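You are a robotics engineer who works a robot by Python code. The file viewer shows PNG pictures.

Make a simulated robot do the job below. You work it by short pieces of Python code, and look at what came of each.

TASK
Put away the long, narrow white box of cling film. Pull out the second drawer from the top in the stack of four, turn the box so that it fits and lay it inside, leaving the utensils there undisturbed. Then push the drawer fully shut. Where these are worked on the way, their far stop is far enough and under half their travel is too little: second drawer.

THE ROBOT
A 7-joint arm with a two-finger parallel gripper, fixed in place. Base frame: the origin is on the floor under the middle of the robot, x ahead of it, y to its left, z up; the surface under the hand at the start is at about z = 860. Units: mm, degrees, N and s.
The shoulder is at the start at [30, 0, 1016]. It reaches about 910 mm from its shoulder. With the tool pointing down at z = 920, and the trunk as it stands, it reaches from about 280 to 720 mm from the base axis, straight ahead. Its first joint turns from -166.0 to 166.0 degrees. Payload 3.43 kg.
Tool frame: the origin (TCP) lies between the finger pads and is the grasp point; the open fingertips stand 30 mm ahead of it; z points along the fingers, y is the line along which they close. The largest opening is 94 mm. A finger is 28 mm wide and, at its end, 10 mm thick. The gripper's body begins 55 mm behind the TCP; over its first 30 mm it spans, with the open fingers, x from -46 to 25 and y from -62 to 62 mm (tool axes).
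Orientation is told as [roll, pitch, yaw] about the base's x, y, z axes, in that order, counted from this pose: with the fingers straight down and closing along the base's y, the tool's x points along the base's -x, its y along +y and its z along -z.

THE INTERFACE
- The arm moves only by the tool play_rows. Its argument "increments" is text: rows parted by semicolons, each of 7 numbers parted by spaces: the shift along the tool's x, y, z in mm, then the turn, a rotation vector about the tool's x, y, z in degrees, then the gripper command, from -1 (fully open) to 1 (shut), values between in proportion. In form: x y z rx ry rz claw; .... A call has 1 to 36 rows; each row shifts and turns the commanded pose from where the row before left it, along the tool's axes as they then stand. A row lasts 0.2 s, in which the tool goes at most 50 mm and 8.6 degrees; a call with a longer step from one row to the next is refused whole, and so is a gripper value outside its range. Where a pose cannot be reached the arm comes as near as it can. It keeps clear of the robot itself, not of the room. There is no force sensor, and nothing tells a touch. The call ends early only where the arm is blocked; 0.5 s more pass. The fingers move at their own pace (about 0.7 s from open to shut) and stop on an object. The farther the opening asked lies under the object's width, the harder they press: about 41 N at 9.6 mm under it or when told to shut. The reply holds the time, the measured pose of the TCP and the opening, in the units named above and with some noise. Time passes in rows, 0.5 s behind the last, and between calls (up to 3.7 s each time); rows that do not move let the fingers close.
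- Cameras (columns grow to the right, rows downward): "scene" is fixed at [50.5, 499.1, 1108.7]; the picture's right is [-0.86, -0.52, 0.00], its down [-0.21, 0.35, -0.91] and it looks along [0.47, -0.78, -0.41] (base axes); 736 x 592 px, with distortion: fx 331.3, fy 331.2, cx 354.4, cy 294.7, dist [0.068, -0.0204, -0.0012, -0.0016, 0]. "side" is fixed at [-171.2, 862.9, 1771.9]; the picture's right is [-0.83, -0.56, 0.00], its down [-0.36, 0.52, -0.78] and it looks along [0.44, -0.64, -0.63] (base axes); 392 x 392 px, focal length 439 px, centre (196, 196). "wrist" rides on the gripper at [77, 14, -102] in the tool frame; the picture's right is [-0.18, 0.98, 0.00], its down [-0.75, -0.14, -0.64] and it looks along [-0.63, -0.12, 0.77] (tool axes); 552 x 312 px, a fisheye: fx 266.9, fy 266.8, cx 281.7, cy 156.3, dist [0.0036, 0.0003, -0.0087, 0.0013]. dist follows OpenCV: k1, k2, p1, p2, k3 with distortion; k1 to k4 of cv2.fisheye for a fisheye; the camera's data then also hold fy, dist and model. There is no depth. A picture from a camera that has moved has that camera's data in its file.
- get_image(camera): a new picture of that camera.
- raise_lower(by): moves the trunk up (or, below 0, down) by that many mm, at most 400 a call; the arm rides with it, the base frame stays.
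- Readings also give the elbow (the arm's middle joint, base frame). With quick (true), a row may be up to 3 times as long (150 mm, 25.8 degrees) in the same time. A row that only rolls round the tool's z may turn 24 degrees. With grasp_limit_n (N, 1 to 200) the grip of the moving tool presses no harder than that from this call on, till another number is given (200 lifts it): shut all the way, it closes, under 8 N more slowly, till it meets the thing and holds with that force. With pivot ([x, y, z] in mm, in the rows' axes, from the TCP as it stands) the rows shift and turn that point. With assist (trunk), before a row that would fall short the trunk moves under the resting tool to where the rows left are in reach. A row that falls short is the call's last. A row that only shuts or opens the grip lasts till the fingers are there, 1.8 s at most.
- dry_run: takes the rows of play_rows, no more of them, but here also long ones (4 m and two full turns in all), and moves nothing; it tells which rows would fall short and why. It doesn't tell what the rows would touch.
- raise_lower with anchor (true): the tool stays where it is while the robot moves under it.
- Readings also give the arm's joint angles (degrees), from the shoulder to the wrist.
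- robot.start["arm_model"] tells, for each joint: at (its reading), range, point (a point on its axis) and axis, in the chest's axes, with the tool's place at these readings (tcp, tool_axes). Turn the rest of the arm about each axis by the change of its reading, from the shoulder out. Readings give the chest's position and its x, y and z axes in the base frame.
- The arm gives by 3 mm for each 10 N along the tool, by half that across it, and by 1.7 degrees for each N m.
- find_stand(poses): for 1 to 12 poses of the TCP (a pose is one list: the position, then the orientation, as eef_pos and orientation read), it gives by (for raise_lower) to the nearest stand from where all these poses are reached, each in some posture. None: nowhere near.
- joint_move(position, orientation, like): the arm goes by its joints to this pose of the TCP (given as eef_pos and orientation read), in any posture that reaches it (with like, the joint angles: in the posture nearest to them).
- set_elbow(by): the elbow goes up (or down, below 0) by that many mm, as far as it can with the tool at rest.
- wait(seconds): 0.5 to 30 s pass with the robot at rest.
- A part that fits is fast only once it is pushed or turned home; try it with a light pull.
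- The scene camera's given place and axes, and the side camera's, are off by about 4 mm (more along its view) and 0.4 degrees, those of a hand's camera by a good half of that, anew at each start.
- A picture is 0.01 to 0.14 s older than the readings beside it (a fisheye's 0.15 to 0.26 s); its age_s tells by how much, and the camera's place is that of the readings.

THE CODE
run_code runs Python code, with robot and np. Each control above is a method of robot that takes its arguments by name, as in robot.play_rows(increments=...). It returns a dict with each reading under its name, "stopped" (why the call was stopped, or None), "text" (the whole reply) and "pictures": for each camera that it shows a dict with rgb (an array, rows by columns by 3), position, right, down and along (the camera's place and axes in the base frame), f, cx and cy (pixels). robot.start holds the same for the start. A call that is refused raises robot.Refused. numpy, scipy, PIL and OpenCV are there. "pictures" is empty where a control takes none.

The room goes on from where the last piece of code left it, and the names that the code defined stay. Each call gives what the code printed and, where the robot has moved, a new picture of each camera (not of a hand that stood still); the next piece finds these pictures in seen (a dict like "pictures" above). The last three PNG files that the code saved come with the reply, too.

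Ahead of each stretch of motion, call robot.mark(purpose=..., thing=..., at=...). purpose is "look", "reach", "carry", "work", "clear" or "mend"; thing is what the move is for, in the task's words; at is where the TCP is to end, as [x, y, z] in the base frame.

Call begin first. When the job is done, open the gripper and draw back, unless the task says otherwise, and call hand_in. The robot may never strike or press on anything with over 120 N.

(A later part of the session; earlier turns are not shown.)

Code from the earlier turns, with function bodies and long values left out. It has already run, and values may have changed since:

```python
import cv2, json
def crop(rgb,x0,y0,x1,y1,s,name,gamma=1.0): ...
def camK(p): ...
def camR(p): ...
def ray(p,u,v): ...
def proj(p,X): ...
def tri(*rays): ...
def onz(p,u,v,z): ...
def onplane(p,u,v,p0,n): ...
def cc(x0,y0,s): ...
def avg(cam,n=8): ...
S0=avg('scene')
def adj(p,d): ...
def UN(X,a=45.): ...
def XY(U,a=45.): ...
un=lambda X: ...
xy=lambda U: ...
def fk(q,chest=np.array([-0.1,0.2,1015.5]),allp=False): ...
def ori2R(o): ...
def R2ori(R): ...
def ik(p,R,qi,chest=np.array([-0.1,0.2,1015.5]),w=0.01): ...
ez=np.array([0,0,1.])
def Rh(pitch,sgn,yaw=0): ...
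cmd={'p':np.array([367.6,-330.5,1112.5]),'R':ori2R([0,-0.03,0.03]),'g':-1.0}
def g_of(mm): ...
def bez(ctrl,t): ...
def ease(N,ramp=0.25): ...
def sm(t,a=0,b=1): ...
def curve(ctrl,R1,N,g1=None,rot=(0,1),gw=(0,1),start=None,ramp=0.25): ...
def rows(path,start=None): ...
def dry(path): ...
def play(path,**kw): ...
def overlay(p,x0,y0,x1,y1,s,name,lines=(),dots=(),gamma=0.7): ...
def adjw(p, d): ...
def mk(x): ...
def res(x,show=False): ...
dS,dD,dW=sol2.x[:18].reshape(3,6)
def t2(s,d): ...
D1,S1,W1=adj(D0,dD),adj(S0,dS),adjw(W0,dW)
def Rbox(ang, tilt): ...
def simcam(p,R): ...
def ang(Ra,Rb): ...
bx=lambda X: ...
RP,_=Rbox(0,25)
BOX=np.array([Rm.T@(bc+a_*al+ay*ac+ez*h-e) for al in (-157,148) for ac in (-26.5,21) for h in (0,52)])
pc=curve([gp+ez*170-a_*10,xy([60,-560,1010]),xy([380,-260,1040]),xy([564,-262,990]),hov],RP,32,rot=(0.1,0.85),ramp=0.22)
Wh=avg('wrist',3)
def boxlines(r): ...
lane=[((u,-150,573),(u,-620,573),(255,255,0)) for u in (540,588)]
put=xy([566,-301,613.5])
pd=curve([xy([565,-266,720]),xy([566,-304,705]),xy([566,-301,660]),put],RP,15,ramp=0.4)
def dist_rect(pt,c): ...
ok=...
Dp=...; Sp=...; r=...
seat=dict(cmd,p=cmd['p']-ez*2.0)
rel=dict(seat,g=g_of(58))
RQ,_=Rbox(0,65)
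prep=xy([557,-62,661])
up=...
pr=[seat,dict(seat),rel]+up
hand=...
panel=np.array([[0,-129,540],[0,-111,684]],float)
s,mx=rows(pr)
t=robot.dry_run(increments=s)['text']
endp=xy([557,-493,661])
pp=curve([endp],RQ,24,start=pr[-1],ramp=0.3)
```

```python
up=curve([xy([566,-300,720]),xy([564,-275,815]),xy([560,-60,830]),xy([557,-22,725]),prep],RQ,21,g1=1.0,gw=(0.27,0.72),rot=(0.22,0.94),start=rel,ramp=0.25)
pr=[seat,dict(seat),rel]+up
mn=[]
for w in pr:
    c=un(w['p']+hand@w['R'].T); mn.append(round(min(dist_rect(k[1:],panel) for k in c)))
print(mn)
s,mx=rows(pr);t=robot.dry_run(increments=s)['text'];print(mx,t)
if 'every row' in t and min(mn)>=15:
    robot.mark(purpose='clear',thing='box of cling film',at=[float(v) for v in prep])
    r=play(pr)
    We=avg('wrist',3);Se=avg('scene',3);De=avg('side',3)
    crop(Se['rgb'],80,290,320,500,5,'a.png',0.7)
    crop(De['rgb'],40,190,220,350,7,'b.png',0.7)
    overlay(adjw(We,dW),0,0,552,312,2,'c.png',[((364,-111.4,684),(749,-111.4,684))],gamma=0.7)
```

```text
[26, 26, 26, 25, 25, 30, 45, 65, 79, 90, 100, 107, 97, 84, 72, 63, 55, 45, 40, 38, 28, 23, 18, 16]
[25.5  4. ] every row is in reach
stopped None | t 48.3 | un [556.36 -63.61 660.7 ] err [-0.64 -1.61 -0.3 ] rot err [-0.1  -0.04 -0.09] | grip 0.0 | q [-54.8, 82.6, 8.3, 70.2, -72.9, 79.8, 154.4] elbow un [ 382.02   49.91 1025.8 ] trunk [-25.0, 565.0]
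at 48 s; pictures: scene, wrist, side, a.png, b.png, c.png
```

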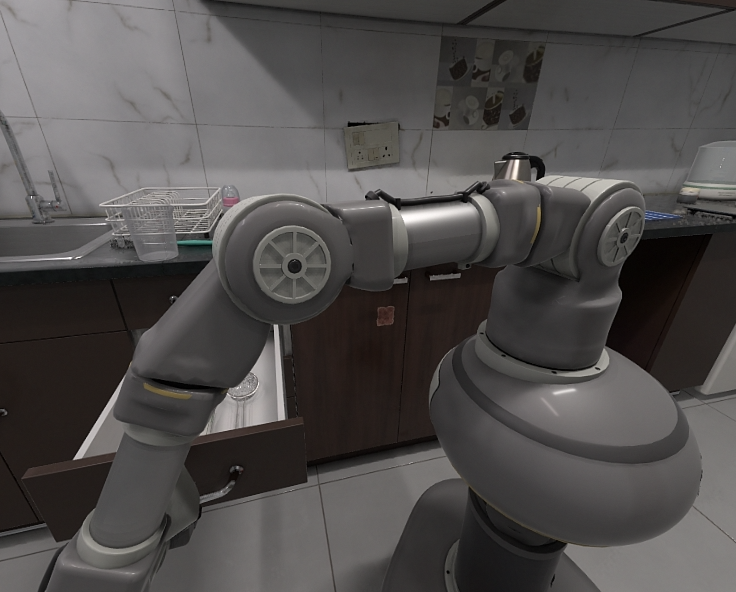

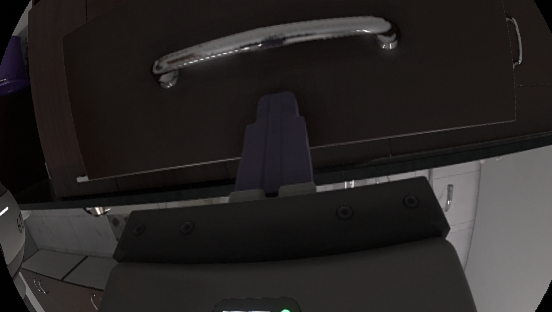

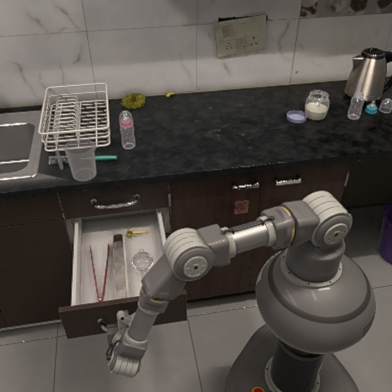

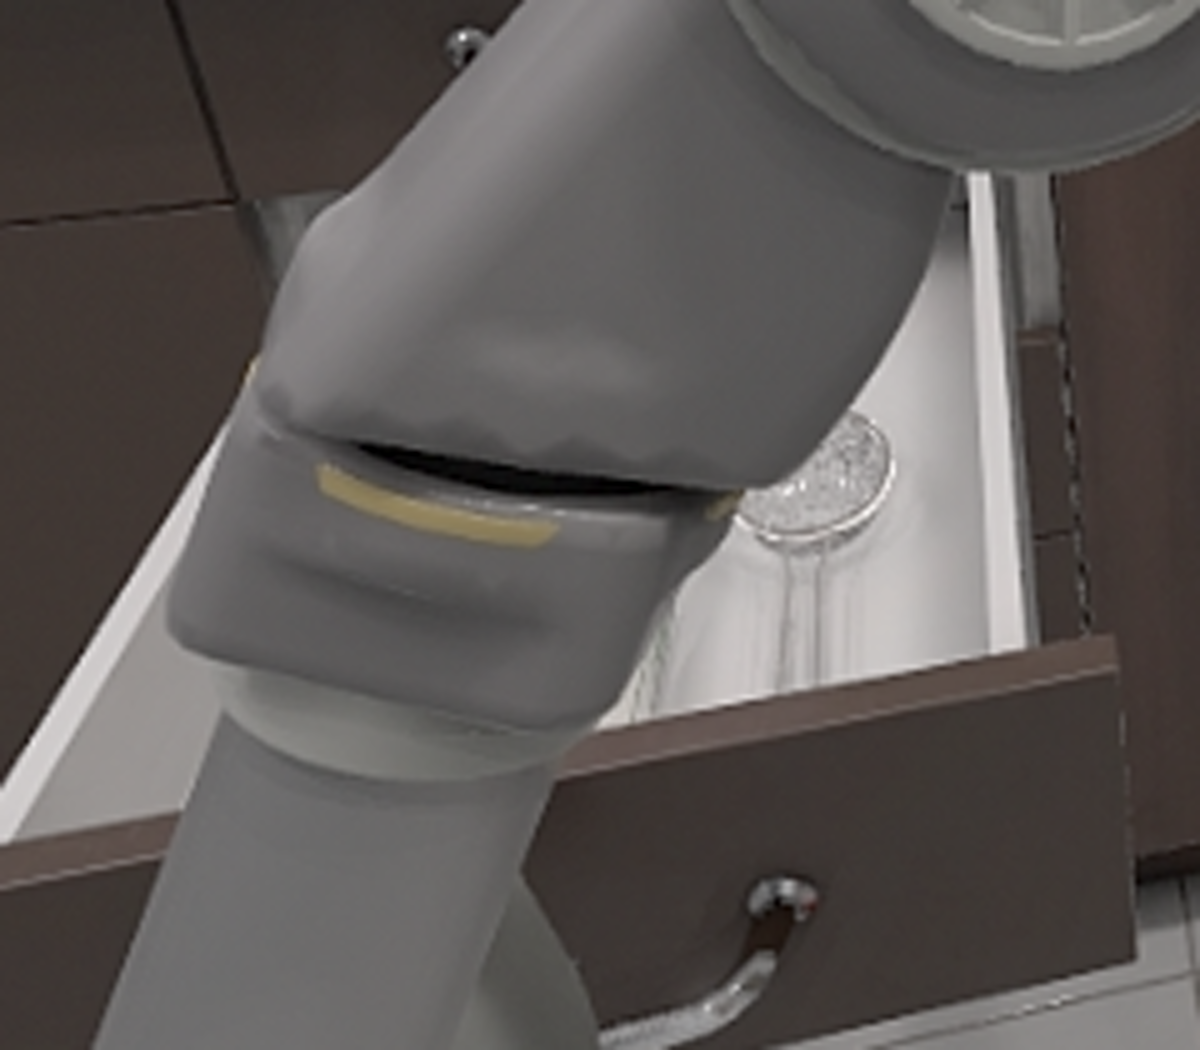

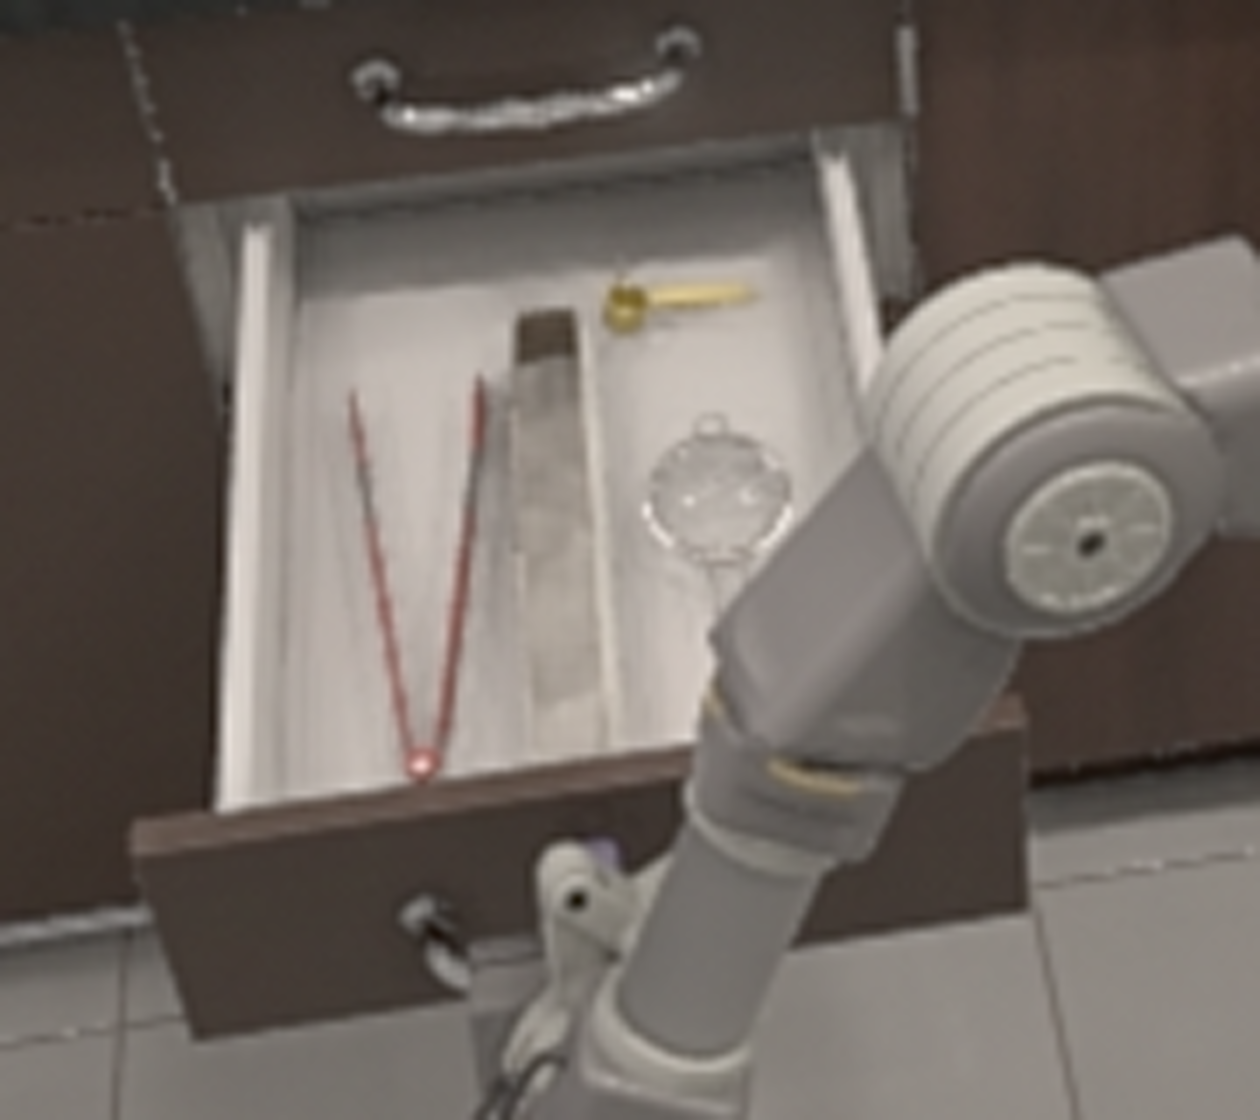

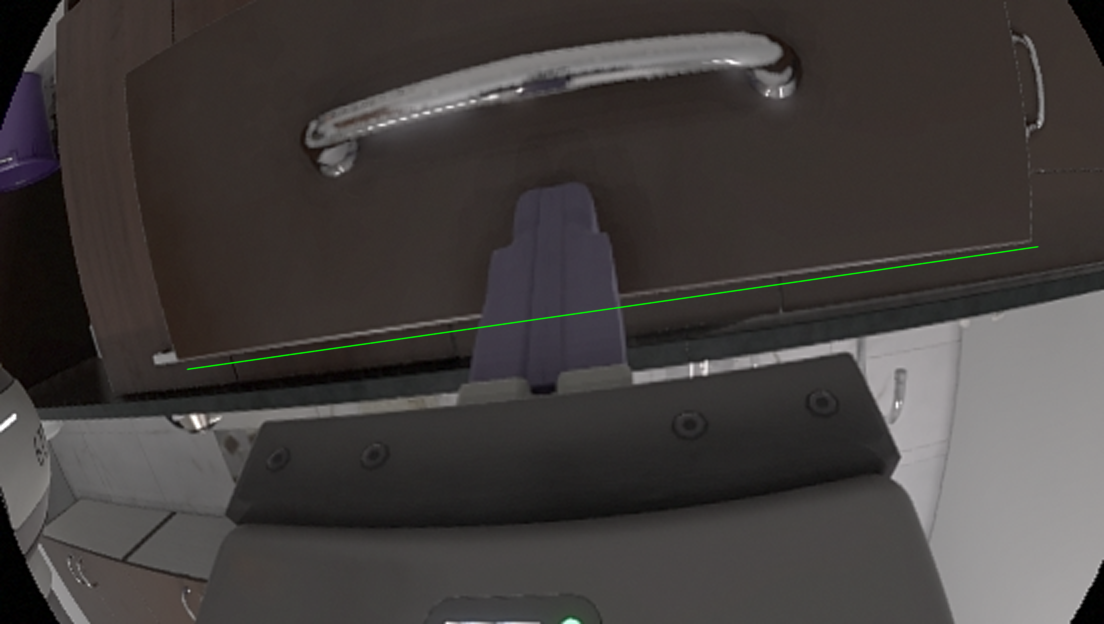

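```python
endp=xy([557,-493,660])
pp=curve([endp],RQ,27,ramp=0.3)
robot.mark(purpose='work',thing='second drawer',at=[float(v) for v in endp])
r=play(pp)
Wf=avg('wrist',3);Sf=avg('scene',4);Df=avg('side',4)
crop(Sf['rgb'],100,260,330,480,5,'a.png',0.55)
crop(Df['rgb'],40,170,220,330,7,'b.png',0.6)
crop(Wf['rgb'],0,0,552,240,3,'c.png',0.55)
```

```text
stopped None | t 54.0 | un [ 556.27 -485.05  660.4 ] err [-0.73  7.95  0.4 ] rot err [-0.09  0.09 -0.17] | grip 0.0 | q [-20.2, 90.0, -6.7, 51.5, -87.6, 50.4, 136.3] elbow un [ 349.15 -175.63  981.8 ] trunk [-25.0, 565.0]
at 54 s; pictures: scene, wrist, side, a.png, b.png, c.png
```

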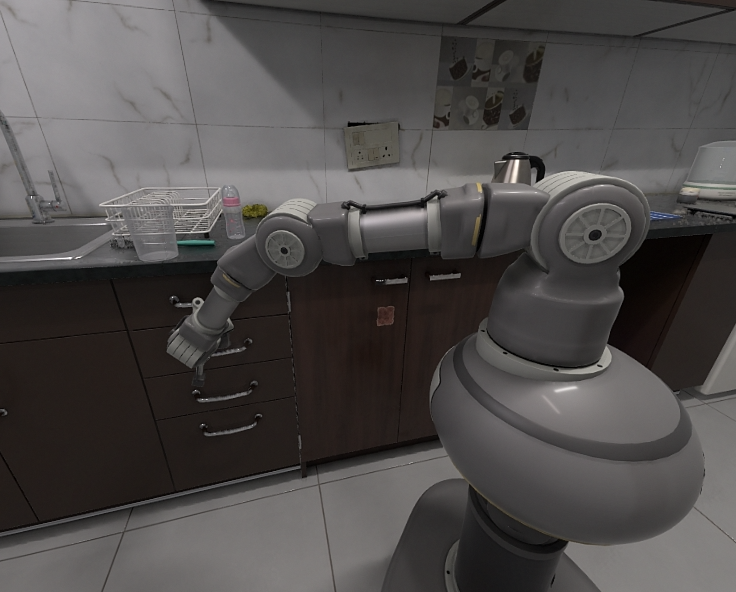

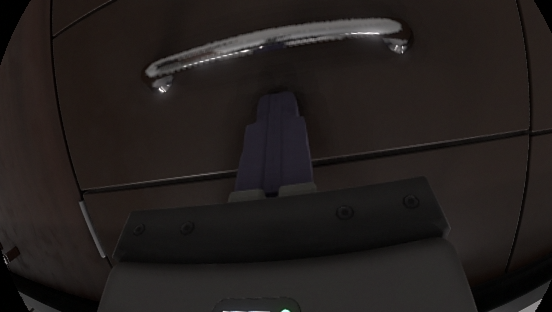

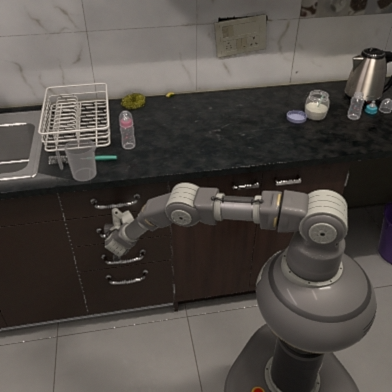

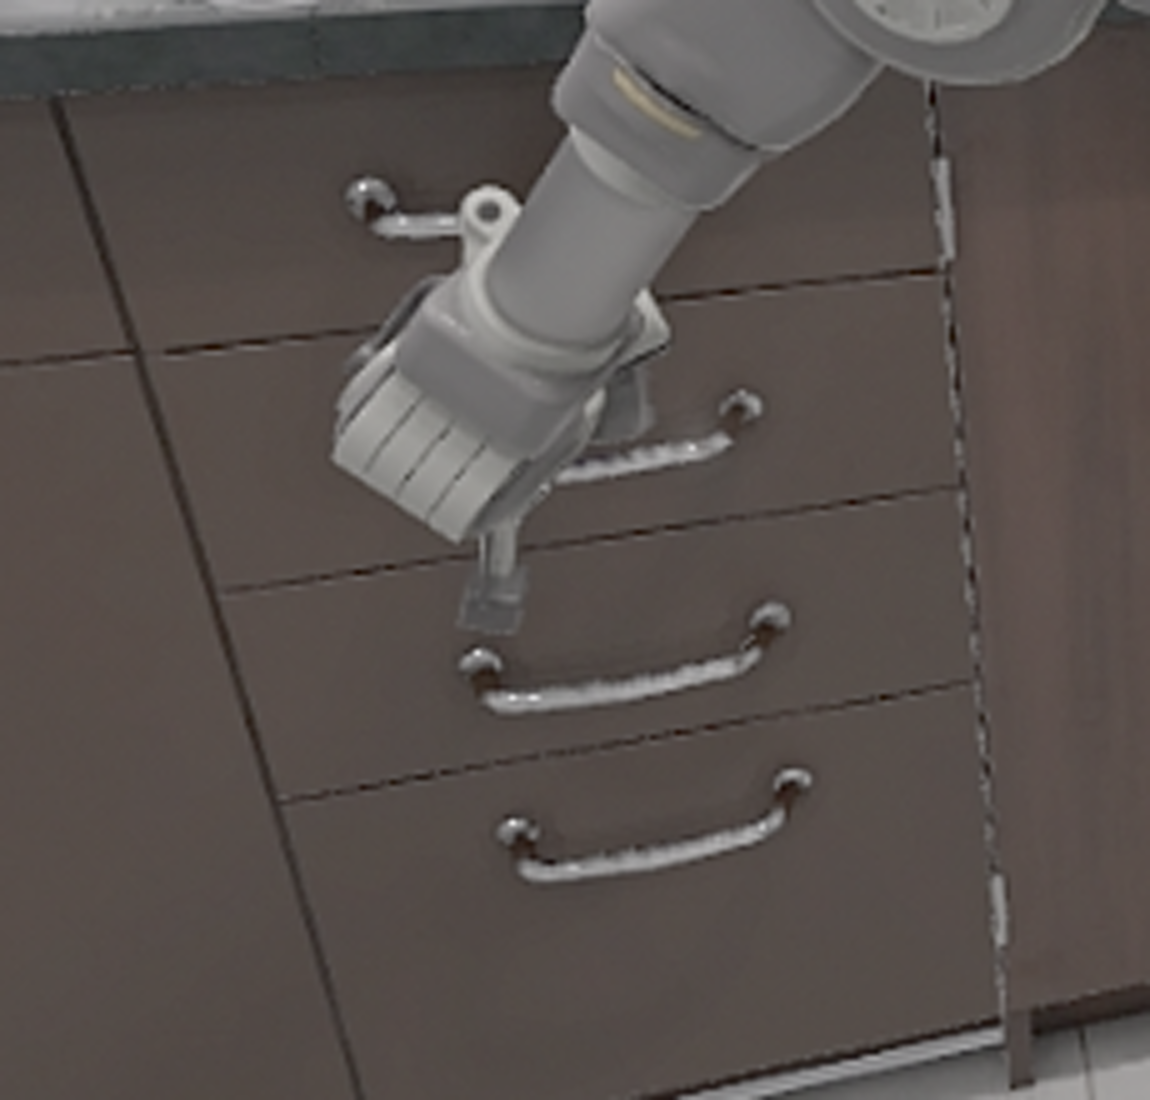

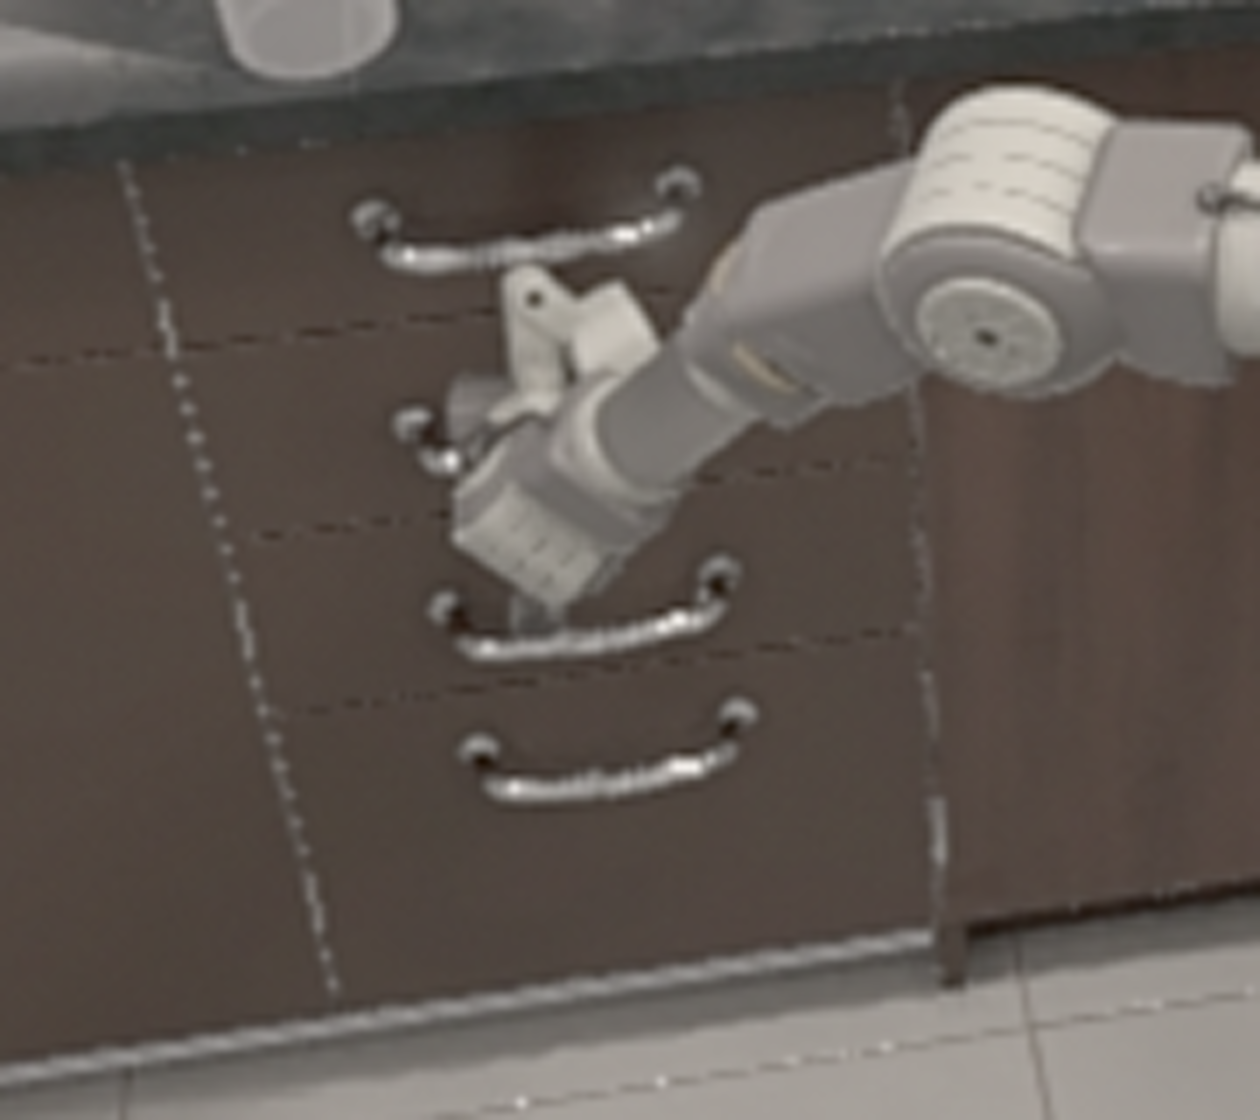

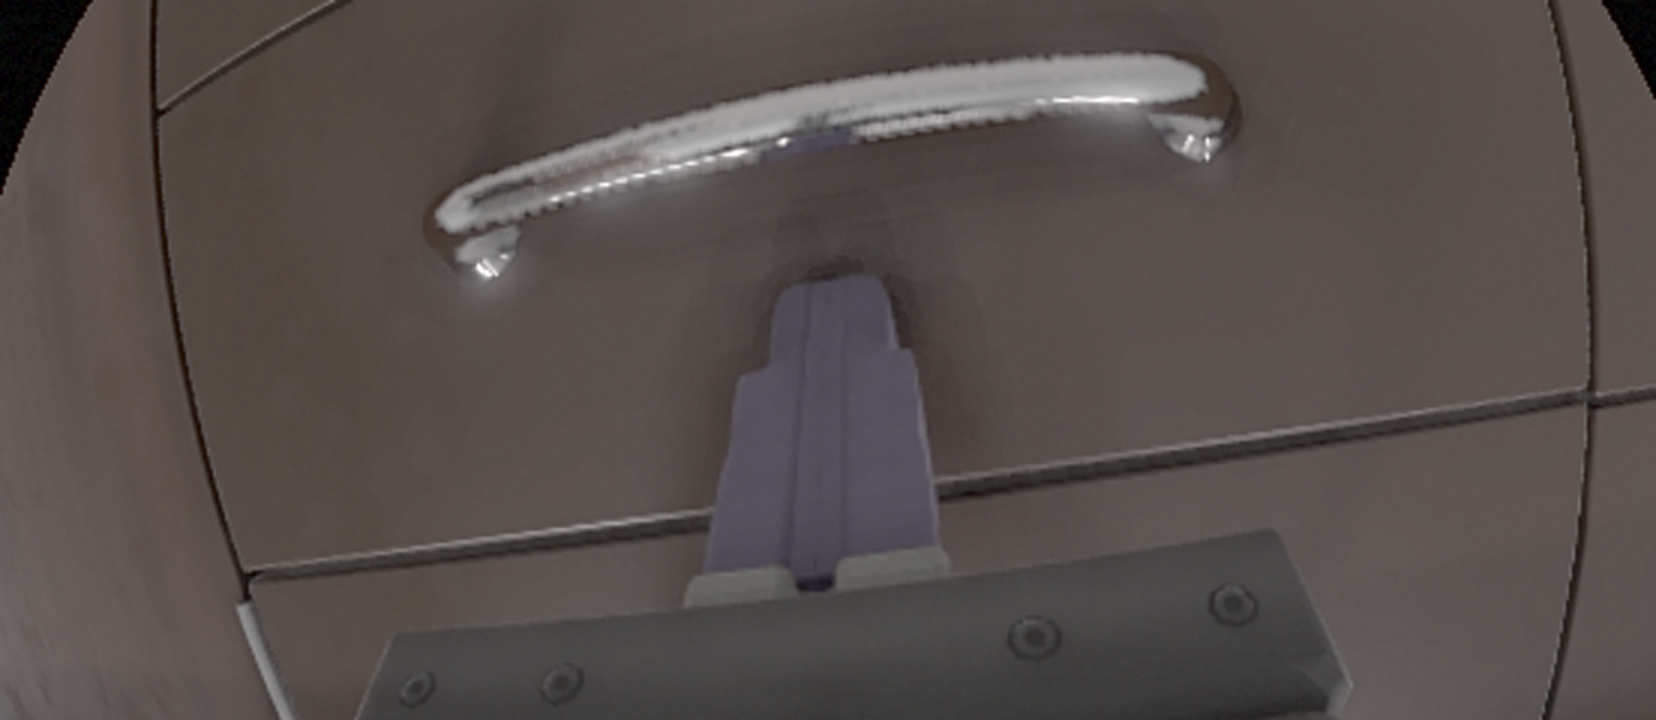

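```python
fin=xy([530,-320,770])
pz=curve([xy([557,-400,668]),fin],RQ,11,g1=-1,gw=(0.2,0.9),ramp=0.35)
t=robot.dry_run(increments=rows(pz)[0])['text'];print(t)
robot.mark(purpose='clear',thing='second drawer',at=[float(v) for v in fin])
r=play(pz)
Sz=avg('scene',6);Dz=avg('side',4)
a=np.vstack([S0['rgb'][170:450,80:330],Sz['rgb'][170:450,80:330]]).reshape(2,280,250,3); a=np.hstack(list(a))
crop(a,0,0,500,280,3,'a.png',0.6)
for name,(x0,y0,x1,y1) in {'h2R':(238,334,258,352),'h3R':(244,376,264,394)}.items():
    g=lambda im:im[y0:y1,x0:x1].mean(2).astype(np.float32)
    w=np.eye(2,3,dtype=np.float32)
    try: print(name,cv2.findTransformECC(g(S0['rgb']),g(Sz['rgb']),w,cv2.MOTION_TRANSLATION)[1][:,2])
    except Exception as ex: print(name,'no match')
print('px per 5 mm out',proj(S1,xy([480,-511,614]))-proj(S1,xy([480,-516,614])))
```

```text
every row is in reach
stopped None | t 57.2 | un [ 528.97 -320.53  771.3 ] err [-1.03 -0.53  1.3 ] rot err [0.11 0.17 0.01] | grip 94.1 | q [-35.7, 64.5, -4.9, 90.6, -86.6, 58.7, 152.0] elbow un [ 358.14  -78.59 1147.1 ] trunk [-31.0, 559.0]
h2R [-0.03 -0.05]
h3R [ 0.03 -0.01]
px per 5 mm out [[-0.09  0.95]]
at 57 s; pictures: scene, wrist, side, a.png
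```

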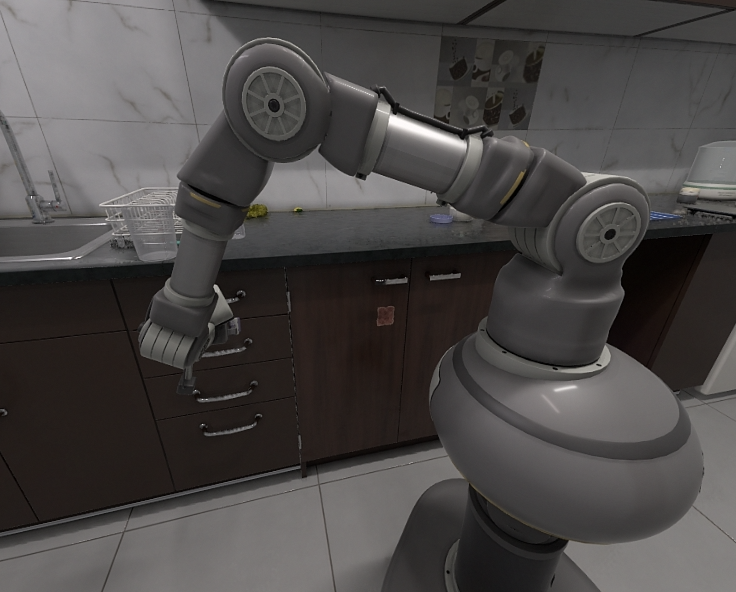

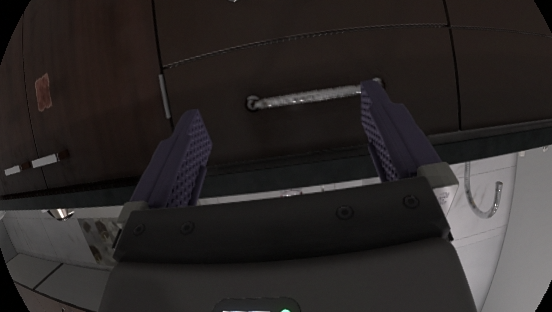

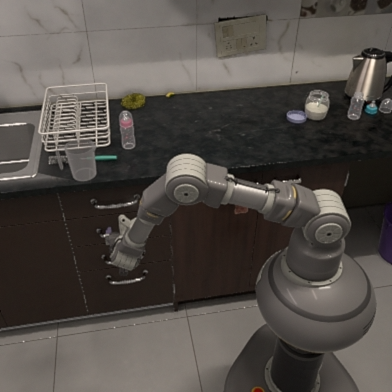

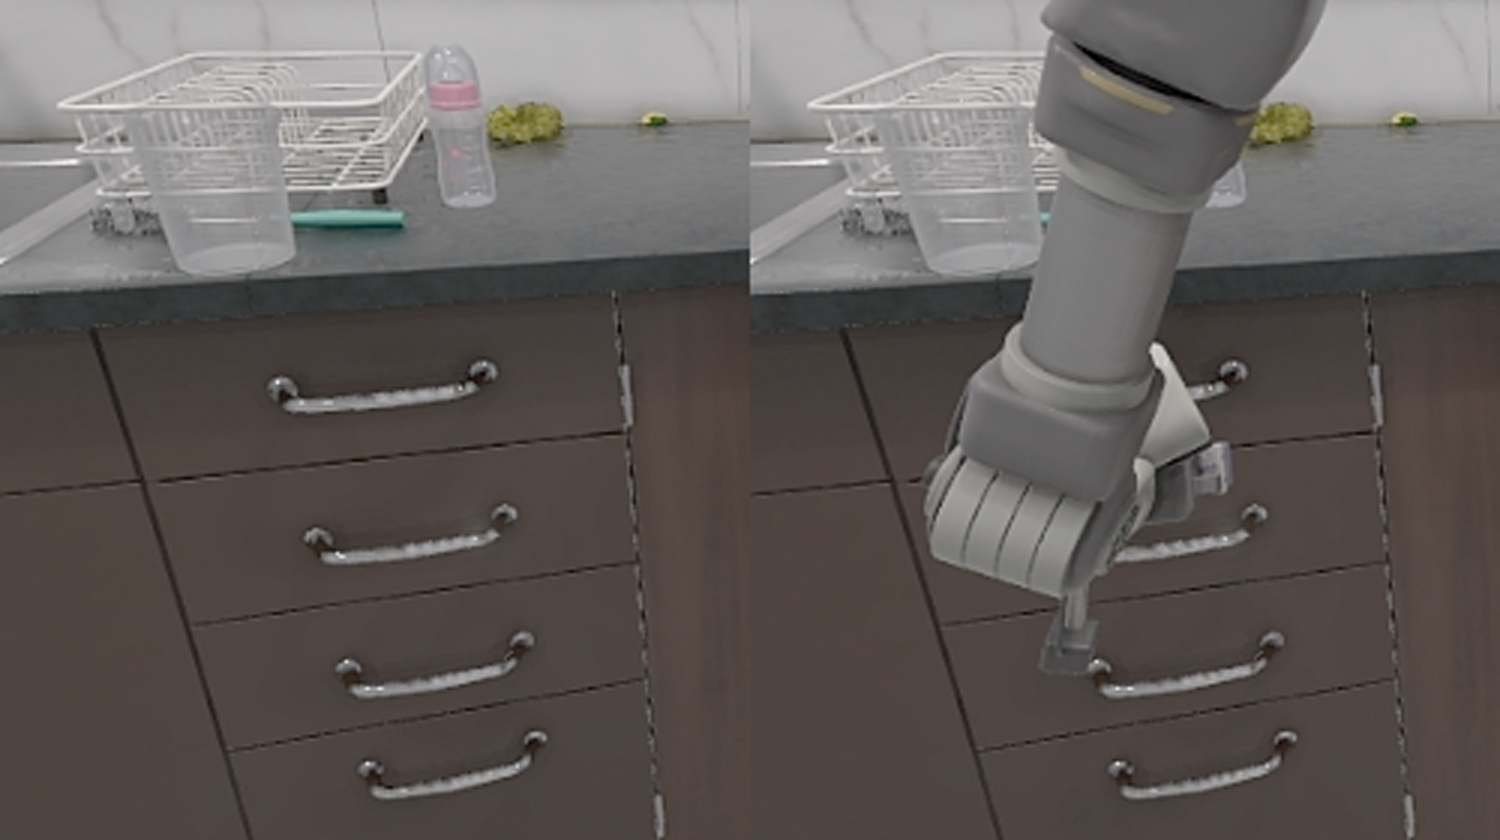

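Request:
hand_in()

```text
Handed in.
```

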